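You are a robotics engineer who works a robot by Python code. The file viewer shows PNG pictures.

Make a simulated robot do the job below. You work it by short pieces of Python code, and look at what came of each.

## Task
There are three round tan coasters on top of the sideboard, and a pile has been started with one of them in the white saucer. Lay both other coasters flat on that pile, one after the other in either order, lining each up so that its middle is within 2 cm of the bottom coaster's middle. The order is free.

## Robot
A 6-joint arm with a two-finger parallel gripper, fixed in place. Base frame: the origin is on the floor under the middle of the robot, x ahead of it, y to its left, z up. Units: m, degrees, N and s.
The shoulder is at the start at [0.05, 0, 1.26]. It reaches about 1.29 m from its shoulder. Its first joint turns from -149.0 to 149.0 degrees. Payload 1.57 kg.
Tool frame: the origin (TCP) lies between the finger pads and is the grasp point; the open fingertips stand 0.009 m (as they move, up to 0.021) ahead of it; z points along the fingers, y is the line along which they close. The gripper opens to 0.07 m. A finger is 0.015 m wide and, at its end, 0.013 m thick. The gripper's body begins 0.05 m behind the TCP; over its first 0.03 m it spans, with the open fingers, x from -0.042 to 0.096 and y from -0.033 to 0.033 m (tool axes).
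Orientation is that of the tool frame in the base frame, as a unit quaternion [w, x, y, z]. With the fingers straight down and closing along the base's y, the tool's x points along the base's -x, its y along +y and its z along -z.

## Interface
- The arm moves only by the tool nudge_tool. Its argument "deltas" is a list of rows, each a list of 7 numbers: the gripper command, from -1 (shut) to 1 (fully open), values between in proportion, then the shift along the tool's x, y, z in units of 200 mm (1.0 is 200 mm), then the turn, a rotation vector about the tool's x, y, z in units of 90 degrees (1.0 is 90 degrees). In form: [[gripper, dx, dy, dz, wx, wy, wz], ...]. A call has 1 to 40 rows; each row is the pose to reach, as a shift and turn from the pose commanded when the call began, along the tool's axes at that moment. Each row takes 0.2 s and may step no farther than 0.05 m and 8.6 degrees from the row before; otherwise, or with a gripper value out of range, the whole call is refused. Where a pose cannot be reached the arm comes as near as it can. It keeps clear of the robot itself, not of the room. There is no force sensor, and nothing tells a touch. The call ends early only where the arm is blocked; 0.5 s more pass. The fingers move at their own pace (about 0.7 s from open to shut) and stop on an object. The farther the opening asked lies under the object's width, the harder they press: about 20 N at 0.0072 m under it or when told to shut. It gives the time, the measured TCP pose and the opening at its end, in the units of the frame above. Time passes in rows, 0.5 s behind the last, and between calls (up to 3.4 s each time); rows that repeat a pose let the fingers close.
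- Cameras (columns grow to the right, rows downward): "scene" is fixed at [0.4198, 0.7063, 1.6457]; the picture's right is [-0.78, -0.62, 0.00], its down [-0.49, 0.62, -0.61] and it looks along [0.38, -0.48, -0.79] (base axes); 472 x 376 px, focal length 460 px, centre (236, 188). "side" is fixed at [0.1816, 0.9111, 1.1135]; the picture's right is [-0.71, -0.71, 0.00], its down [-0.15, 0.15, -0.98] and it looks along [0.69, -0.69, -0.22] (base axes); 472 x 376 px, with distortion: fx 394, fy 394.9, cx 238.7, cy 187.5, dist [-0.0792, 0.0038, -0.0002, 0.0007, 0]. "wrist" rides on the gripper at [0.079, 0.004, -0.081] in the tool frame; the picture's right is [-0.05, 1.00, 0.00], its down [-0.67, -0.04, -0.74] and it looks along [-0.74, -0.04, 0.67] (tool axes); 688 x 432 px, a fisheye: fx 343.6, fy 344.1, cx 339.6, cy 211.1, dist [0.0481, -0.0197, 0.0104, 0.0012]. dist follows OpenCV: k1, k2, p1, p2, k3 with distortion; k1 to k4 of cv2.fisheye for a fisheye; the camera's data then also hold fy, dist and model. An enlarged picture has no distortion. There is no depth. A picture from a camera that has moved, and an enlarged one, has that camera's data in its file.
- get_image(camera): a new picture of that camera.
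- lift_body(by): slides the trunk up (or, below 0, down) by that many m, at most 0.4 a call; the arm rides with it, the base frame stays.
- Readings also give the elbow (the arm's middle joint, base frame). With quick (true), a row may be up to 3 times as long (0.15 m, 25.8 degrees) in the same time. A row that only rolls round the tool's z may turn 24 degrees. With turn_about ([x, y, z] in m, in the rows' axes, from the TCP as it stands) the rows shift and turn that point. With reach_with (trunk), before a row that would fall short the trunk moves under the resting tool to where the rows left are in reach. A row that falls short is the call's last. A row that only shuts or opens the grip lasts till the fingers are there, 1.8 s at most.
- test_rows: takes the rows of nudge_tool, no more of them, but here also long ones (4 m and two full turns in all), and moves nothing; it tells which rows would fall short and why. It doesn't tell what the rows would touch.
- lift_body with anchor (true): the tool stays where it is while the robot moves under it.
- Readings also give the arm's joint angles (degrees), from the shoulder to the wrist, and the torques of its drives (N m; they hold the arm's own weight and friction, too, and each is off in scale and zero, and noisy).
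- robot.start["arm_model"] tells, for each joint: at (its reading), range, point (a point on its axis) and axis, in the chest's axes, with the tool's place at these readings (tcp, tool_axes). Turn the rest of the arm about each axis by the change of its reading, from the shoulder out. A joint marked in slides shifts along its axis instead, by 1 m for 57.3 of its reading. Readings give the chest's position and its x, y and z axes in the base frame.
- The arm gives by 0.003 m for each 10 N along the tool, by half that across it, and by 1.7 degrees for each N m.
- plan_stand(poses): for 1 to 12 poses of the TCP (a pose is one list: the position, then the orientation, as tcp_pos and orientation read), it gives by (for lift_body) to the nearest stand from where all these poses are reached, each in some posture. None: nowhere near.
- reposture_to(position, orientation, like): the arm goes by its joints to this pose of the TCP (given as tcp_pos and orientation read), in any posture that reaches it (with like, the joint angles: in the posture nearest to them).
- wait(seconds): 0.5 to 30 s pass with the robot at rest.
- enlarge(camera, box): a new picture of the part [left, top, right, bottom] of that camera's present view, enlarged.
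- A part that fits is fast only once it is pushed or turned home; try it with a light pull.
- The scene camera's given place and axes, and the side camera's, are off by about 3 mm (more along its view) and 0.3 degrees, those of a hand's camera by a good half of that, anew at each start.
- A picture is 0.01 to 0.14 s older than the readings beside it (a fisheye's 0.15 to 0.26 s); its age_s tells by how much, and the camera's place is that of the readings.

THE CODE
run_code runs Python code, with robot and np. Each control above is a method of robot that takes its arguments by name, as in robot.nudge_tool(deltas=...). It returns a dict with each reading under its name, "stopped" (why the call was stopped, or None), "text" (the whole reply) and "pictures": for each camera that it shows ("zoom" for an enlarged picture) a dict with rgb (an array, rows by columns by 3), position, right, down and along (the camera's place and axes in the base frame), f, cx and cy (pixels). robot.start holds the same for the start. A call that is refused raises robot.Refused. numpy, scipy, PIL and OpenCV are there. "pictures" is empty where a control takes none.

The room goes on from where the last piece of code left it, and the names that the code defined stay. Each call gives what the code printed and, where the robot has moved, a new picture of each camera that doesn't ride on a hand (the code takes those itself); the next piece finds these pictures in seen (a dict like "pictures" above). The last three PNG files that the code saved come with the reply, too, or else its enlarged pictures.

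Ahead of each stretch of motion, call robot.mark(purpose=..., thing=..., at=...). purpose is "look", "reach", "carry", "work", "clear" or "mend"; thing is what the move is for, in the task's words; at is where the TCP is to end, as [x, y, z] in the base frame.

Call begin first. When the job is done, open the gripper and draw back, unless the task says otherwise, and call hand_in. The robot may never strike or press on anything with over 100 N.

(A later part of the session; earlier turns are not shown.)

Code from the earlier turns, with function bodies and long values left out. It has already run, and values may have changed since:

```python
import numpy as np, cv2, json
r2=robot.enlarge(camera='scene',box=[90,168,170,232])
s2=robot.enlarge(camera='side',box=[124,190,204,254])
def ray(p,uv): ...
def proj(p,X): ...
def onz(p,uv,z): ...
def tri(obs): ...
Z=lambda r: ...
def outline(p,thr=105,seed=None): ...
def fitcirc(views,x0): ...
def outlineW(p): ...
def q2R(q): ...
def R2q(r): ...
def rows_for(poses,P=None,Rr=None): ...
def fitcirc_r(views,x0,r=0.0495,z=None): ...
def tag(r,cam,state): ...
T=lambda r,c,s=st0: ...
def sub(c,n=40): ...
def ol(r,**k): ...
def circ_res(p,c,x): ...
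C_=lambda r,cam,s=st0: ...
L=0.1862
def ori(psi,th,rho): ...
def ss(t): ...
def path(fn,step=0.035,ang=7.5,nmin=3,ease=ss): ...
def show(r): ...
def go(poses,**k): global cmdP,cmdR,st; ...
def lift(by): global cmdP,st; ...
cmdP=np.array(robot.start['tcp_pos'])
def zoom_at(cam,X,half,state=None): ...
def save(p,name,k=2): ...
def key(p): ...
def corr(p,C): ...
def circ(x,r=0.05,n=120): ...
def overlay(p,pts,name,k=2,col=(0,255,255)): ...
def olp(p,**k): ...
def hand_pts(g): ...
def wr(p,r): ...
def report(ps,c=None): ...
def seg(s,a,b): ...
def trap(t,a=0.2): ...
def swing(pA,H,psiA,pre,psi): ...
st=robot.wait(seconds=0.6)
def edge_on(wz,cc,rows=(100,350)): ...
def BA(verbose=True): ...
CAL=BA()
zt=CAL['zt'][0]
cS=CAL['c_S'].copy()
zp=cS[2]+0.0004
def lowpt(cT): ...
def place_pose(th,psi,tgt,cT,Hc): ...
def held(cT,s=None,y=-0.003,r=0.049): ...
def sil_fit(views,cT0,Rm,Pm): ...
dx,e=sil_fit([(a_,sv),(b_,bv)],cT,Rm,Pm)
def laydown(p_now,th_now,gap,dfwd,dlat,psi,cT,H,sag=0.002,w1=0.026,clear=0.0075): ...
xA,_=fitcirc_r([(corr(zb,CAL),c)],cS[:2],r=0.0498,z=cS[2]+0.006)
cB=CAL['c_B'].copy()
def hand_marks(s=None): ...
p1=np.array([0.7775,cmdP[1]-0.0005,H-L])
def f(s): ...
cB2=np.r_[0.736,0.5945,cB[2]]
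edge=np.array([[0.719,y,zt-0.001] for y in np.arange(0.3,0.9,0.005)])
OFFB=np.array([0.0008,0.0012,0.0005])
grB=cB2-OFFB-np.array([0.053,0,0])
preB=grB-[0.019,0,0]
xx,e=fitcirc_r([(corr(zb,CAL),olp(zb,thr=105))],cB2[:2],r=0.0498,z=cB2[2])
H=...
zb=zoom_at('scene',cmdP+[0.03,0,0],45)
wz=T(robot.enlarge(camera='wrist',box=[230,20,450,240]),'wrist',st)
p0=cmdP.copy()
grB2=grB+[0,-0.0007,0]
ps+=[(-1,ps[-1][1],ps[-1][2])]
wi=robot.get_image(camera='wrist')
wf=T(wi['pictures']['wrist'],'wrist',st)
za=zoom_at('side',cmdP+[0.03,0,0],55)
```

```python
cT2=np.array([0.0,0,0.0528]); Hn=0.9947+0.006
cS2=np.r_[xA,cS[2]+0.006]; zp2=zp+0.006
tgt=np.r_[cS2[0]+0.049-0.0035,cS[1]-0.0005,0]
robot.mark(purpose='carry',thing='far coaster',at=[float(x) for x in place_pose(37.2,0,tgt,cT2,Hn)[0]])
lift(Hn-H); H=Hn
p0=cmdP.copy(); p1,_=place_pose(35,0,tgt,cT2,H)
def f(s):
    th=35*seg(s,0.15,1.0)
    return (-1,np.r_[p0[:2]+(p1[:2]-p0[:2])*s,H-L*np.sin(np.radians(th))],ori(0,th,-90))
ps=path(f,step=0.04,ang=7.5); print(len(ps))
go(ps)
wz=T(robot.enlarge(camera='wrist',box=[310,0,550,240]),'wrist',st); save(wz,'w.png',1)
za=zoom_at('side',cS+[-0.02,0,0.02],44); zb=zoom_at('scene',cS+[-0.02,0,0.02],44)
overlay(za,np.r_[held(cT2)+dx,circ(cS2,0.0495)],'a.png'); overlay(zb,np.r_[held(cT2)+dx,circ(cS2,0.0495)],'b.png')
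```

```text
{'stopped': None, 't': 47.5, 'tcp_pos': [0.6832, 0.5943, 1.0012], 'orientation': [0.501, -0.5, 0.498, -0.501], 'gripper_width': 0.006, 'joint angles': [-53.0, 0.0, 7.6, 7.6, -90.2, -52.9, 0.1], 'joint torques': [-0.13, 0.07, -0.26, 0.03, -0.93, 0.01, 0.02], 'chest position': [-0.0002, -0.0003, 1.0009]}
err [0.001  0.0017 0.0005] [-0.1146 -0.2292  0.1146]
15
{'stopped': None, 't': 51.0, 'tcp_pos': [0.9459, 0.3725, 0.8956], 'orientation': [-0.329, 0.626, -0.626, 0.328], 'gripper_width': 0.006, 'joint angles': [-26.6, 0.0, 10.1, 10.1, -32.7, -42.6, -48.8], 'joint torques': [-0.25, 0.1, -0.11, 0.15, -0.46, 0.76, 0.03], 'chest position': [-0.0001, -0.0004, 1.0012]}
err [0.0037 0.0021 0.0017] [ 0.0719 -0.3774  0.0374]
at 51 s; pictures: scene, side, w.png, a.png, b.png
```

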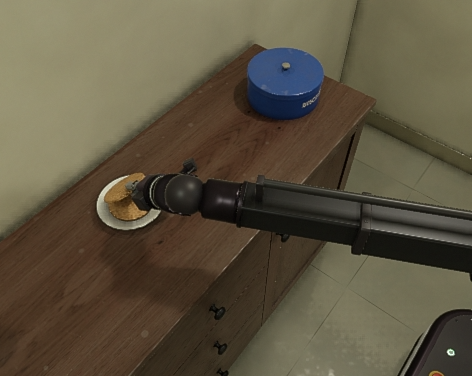

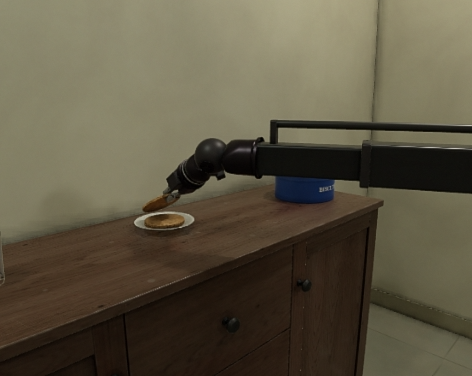

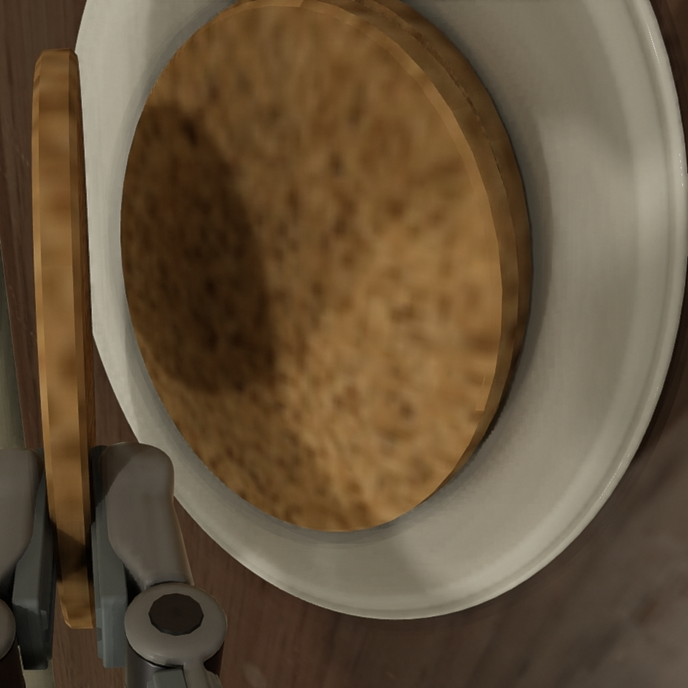

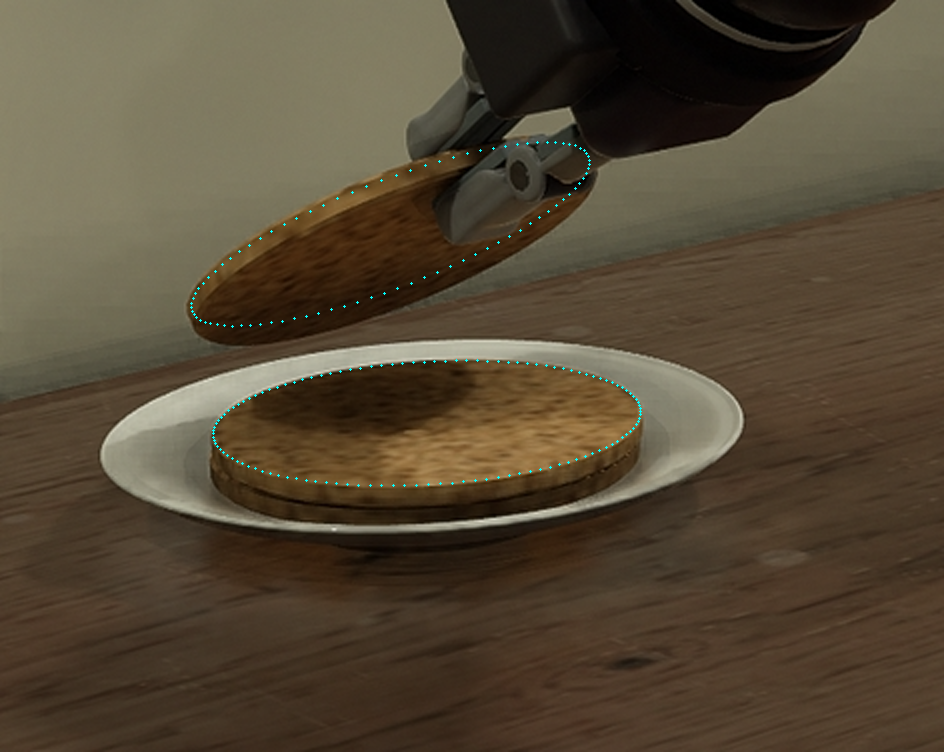

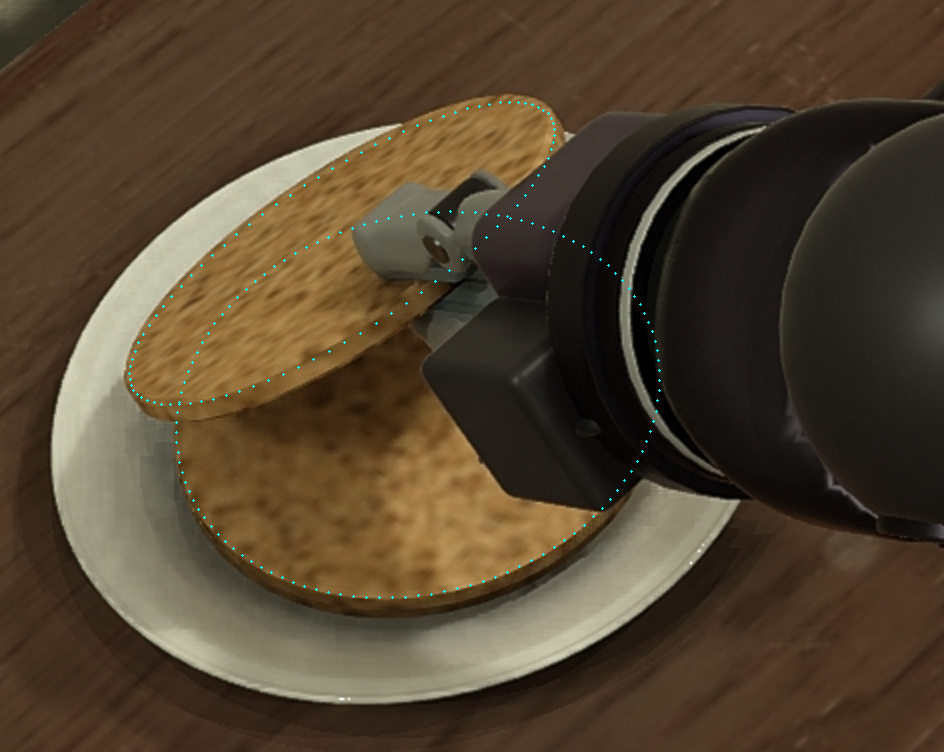

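```python
a_,b_=corr(za,CAL),corr(zb,CAL); Rm=q2R(st['orientation']); Pm=np.array(st['tcp_pos'])
sv=np.array([(186,310),(205,272),(260,228),(340,188),(400,166),(225,344),(300,338),(400,309),(500,262),(585,205),(598,178)])/2
bv=np.array([(124,378),(155,310),(230,232),(320,166),(420,114),(510,95),(560,125),(180,421),(270,398),(380,343)])/2
dx2,e=sil_fit([(a_,sv),(b_,bv)],cT2,Rm,Pm); print('shift',dx2,e)
low=Pm+Rm.apply(lowpt(cT2))+dx2; print('low point',low,'rel. top coaster',low-np.r_[cS2[:2],zp2],'rel. bottom',low[:2]-cS[:2])
```

```text
shift [ 0.0001 -0.0002 -0.0018] [-0.3124 -0.2269 -1.5142 -1.3302 -0.7514 -0.6453 -0.9987 -1.1583 -0.0058 -1.1454 -0.0374  0.2579  2.0122  1.1036  0.0833 -0.7589  0.0381  0.7963
 -0.1958  1.4081  0.9239]
low point [1.0281 0.3725 0.8335] rel. top coaster [0.0484 0.0007 0.0109] rel. bottom [0.046  0.0015]
at 51 s; pictures: none, as the robot has not moved
```

```python
psB,thE=laydown(cmdP.copy(),35,0.0098,-0.0035,-0.0015,0,cT2,H,clear=0.006)
robot.mark(purpose='carry',thing='far coaster',at=[float(x) for x in psB[2][1]])
go(psB[:3])
wz=T(robot.enlarge(camera='wrist',box=[310,0,550,240]),'wrist',st); save(wz,'w.png',1)
za=zoom_at('side',cS+[0,0,0.01],40); zb=zoom_at('scene',cS+[0,0,0.01],40)
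save(za,'a.png'); save(zb,'b.png')
```

```text
th0 37.3 th1 48.5
{'stopped': None, 't': 51.9, 'tcp_pos': [0.9425, 0.3702, 0.8902], 'orientation': [-0.315, 0.634, -0.633, 0.314], 'gripper_width': 0.006, 'joint angles': [-26.4, 0.0, 10.1, 10.1, -30.2, -44.4, -50.8], 'joint torques': [-0.41, 0.04, -0.38, -0.04, -0.35, 0.68, -0.01], 'chest position': [-0.0002, 0.0005, 1.0011]}
err [0.0012 0.0013 0.0023] [ 0.0366 -0.0999  0.1086]
at 52 s; pictures: scene, side, w.png, a.png, b.png
```

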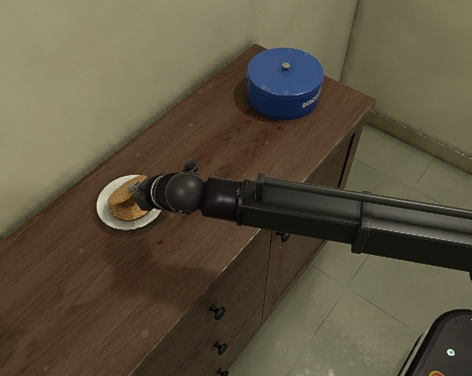

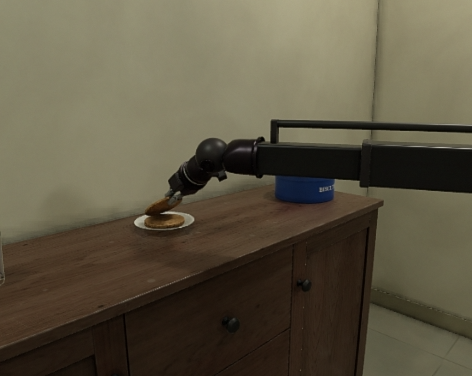

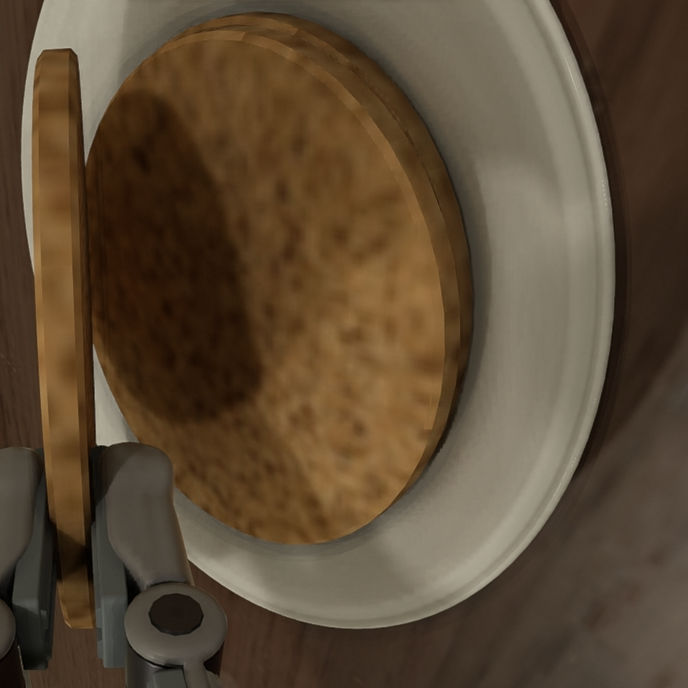

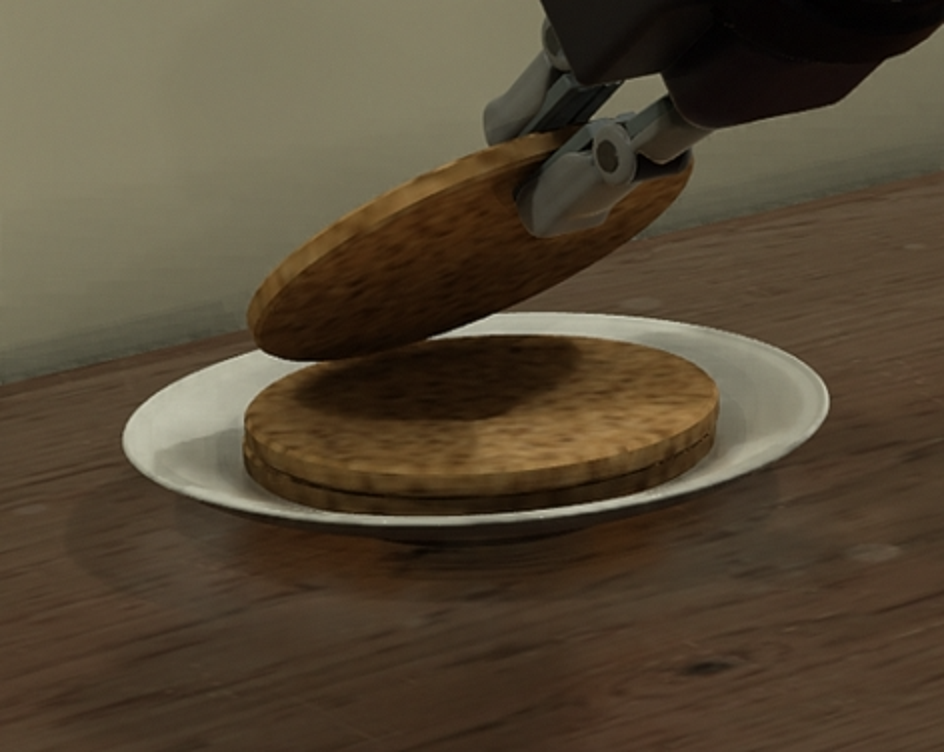

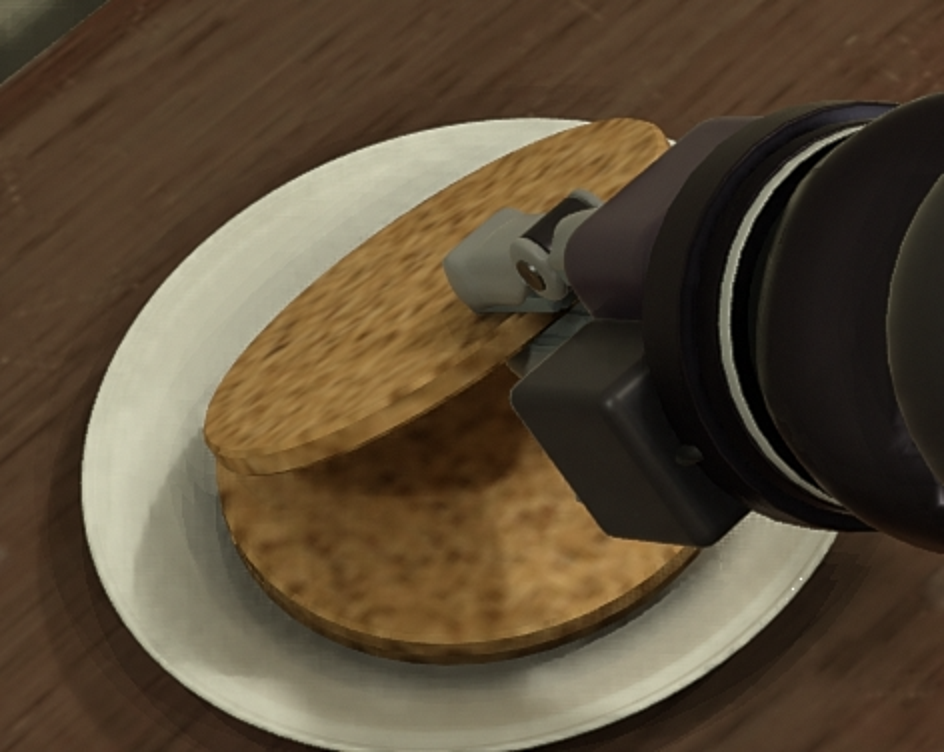

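```python
gL,pL,_=psB[-1]
back=[]
for s in (0.05,0.14,0.28,0.45,0.63,0.79,0.91,0.98,1.0):
    th=thE+(22-thE)*s
    back.append((gL+(1-gL)*float(np.clip((s-0.2)/0.6,0,1)),np.r_[pL[0]-0.15*s,pL[1]-0.03*s,H-L*np.sin(np.radians(th))],ori(0,th,-90)))
report(back)
robot.mark(purpose='clear',thing='far coaster',at=[float(x) for x in back[-1][1]])
go(psB[4:]+back)
za=zoom_at('side',cS+[0,0,0.005],40); zb=zoom_at('scene',cS+[0,0,0.005],40)
ca,cb=olp(za,thr=115),olp(zb,thr=115)
x,e=fitcirc([(corr(za,CAL),ca),(corr(zb,CAL),cb)],[*cS[:2],cS[2]+0.012,0.0498]); print('top coaster',x,e,'rel. bottom',x[:3]-cS)
print('rim',fitcirc([(corr(zb,CAL),outlineW(zb)+.5),(corr(za,CAL),outlineW(za)+.5)],[0.977,0.377,0.82,0.07]))
print('rim at start',fitcirc([(C_(r2,'scene'),outlineW(Z(r2))+.5),(C_(s2,'side'),outlineW(Z(s2))+.5)],[0.977,0.377,0.82,0.07]))
save(za,'a.png'); save(zb,'b.png')
wi=robot.get_image(camera='wrist'); save(wi['pictures']['wrist'],'w.png',1)
```

```text
p [0.8968 0.3674 0.8661] g -0.26 wrist r 0.807 az 27  low over top 0.0364
p [0.8833 0.3647 0.8714] g -0.26 wrist r 0.789 az 28  low over top 0.0415
p [0.8623 0.3605 0.88  ] g -0.09 wrist r 0.761 az 28  low over top 0.0482
p [0.8368 0.3554 0.8911] g 0.27 wrist r 0.729 az 29  low over top 0.0553
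p [0.8098 0.35   0.9035] g 0.64 wrist r 0.696 az 30  low over top 0.0634
p [0.7858 0.3452 0.9151] g 0.98 wrist r 0.667 az 31  low over top 0.0707
p [0.7678 0.3416 0.9241] g 1.00 wrist r 0.646 az 32  low over top 0.0788
p [0.7573 0.3395 0.9294] g 1.00 wrist r 0.634 az 32  low over top 0.0838
p [0.7543 0.3389 0.9309] g 1.00 wrist r 0.631 az 33  low over top 0.0852
{'stopped': None, 't': 56.5, 'tcp_pos': [0.7551, 0.3402, 0.9317], 'orientation': [0.397, -0.586, 0.586, -0.395], 'gripper_width': 0.0699, 'joint angles': [-32.5, 0.0, 4.4, 4.4, -53.0, -38.4, -30.4], 'joint torques': [-0.06, 0.08, 0.08, 0.36, -0.59, 0.61, 0.03], 'chest position': [-0.0003, 0.0006, 1.0006]}
err [0.0008 0.0013 0.0008] [ 0.1343 -0.0991  0.0906]
top coaster [0.9713 0.3699 0.8277 0.051 ] 4.227833892726662 rel. bottom [-0.0108 -0.001   0.0115]
rim (array([0.9822, 0.3708, 0.819 , 0.0747]), np.float64(0.7483792960557135))
rim at start (array([0.9822, 0.3709, 0.8191, 0.0747]), np.float64(0.5479339920397321))
at 57 s; pictures: scene, side, a.png, b.png, w.png
```

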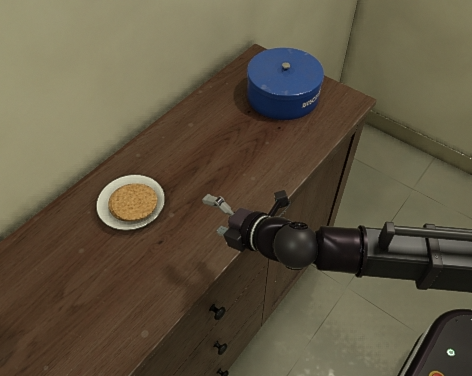

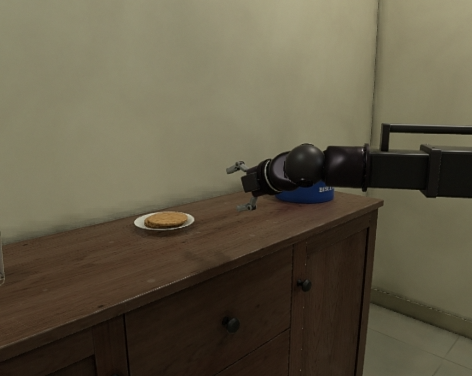

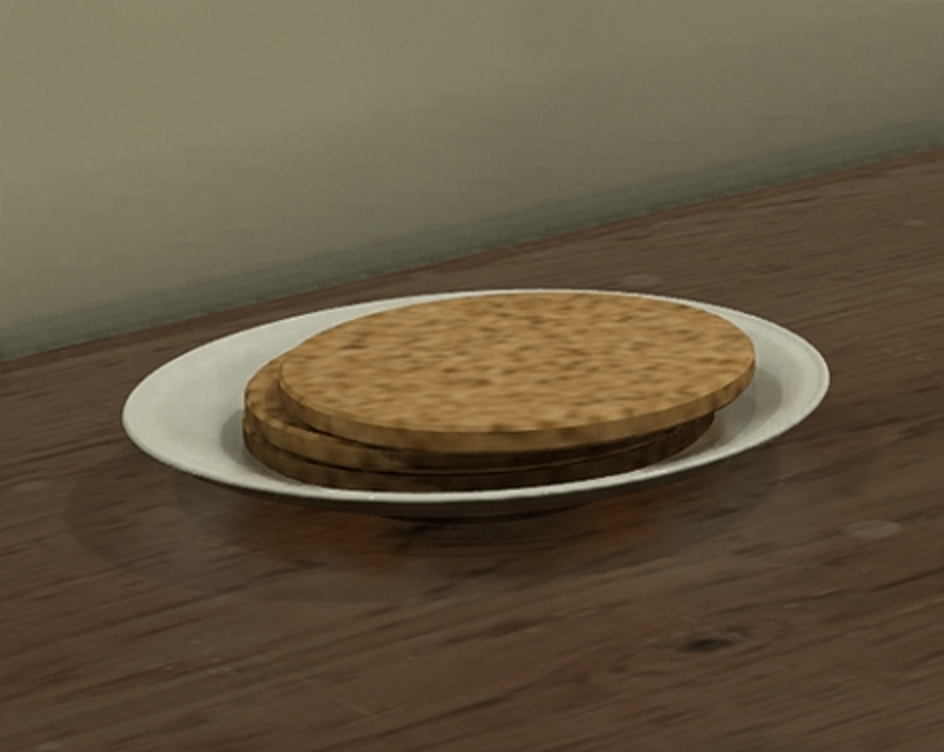

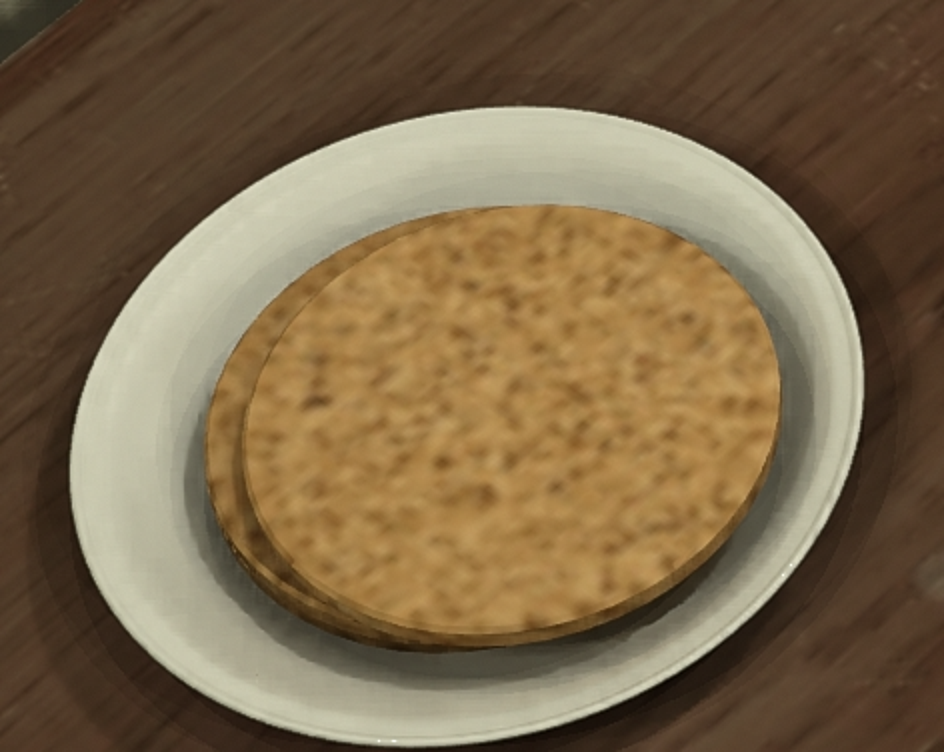

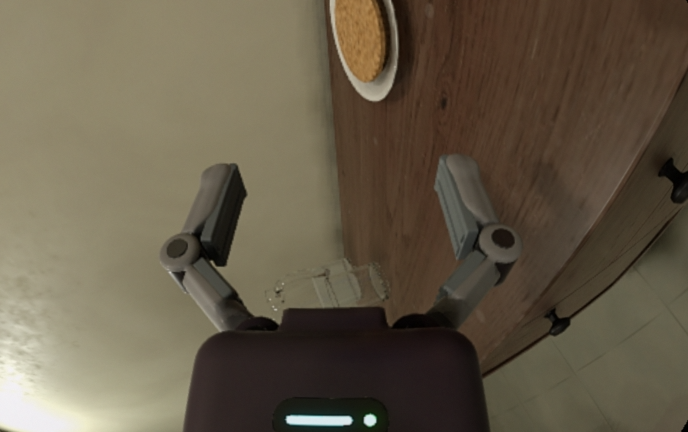

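```python
a_,b_=corr(za,CAL),corr(zb,CAL)
cb2=np.r_[cb[cb[:,0]>270],np.array([(244,440),(256,380),(300,308),(370,254),(262,520),(310,580)])/2]
ca2=np.r_[ca[ca[:,0]>180],np.array([(280,377),(300,345)])/2]
x,e=fitcirc([(a_,ca2),(b_,cb2)],[0.97,0.37,0.828,0.0498]); print('top',x,e,'offset',x[:3]-cS,'dist',np.linalg.norm(x[:2]-cS[:2]))
pts=np.r_[circ(x[:3],0.0498),circ(cS2,0.0498),circ(cS-[0,0,0.004],0.0500)]
overlay(za,pts,'a.png'); overlay(zb,pts,'b.png')
```

```text
top [0.9695 0.3695 0.8281 0.0499] 0.805517727002156 offset [-0.0125 -0.0014  0.0119] dist 0.012586219469922258
at 57 s; pictures: a.png, b.png
```

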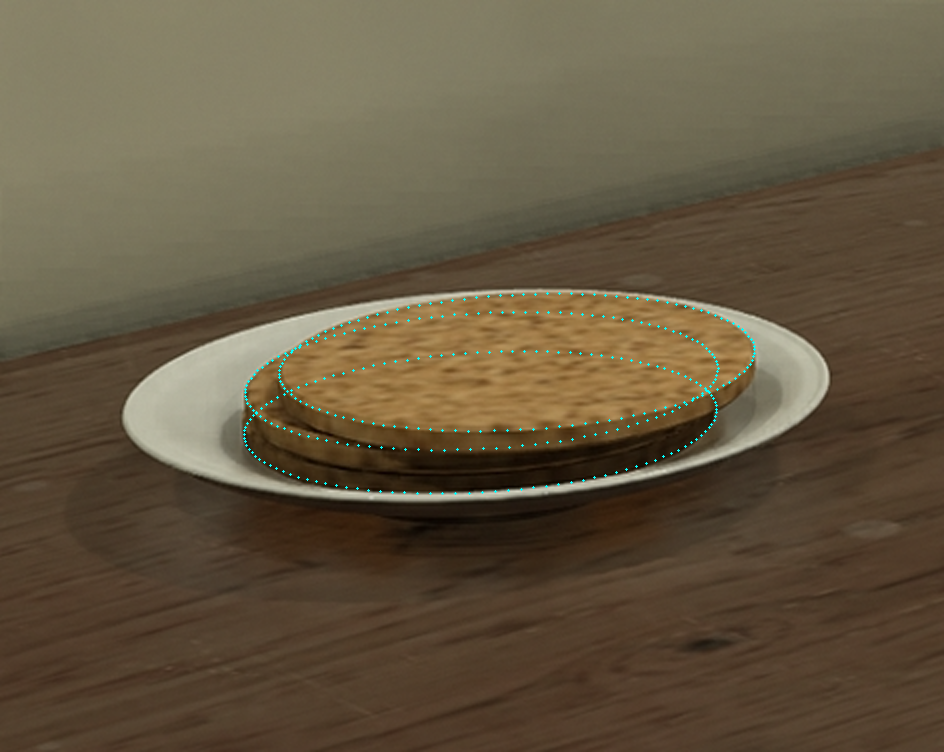

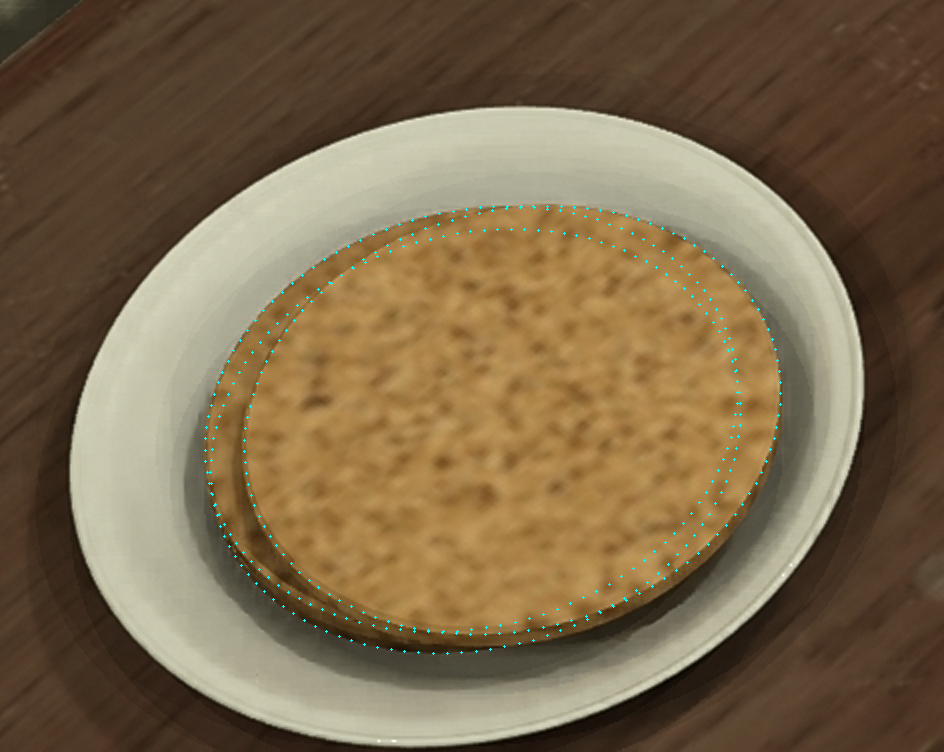

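Request:
hand_in()

```text
Handed in.
```

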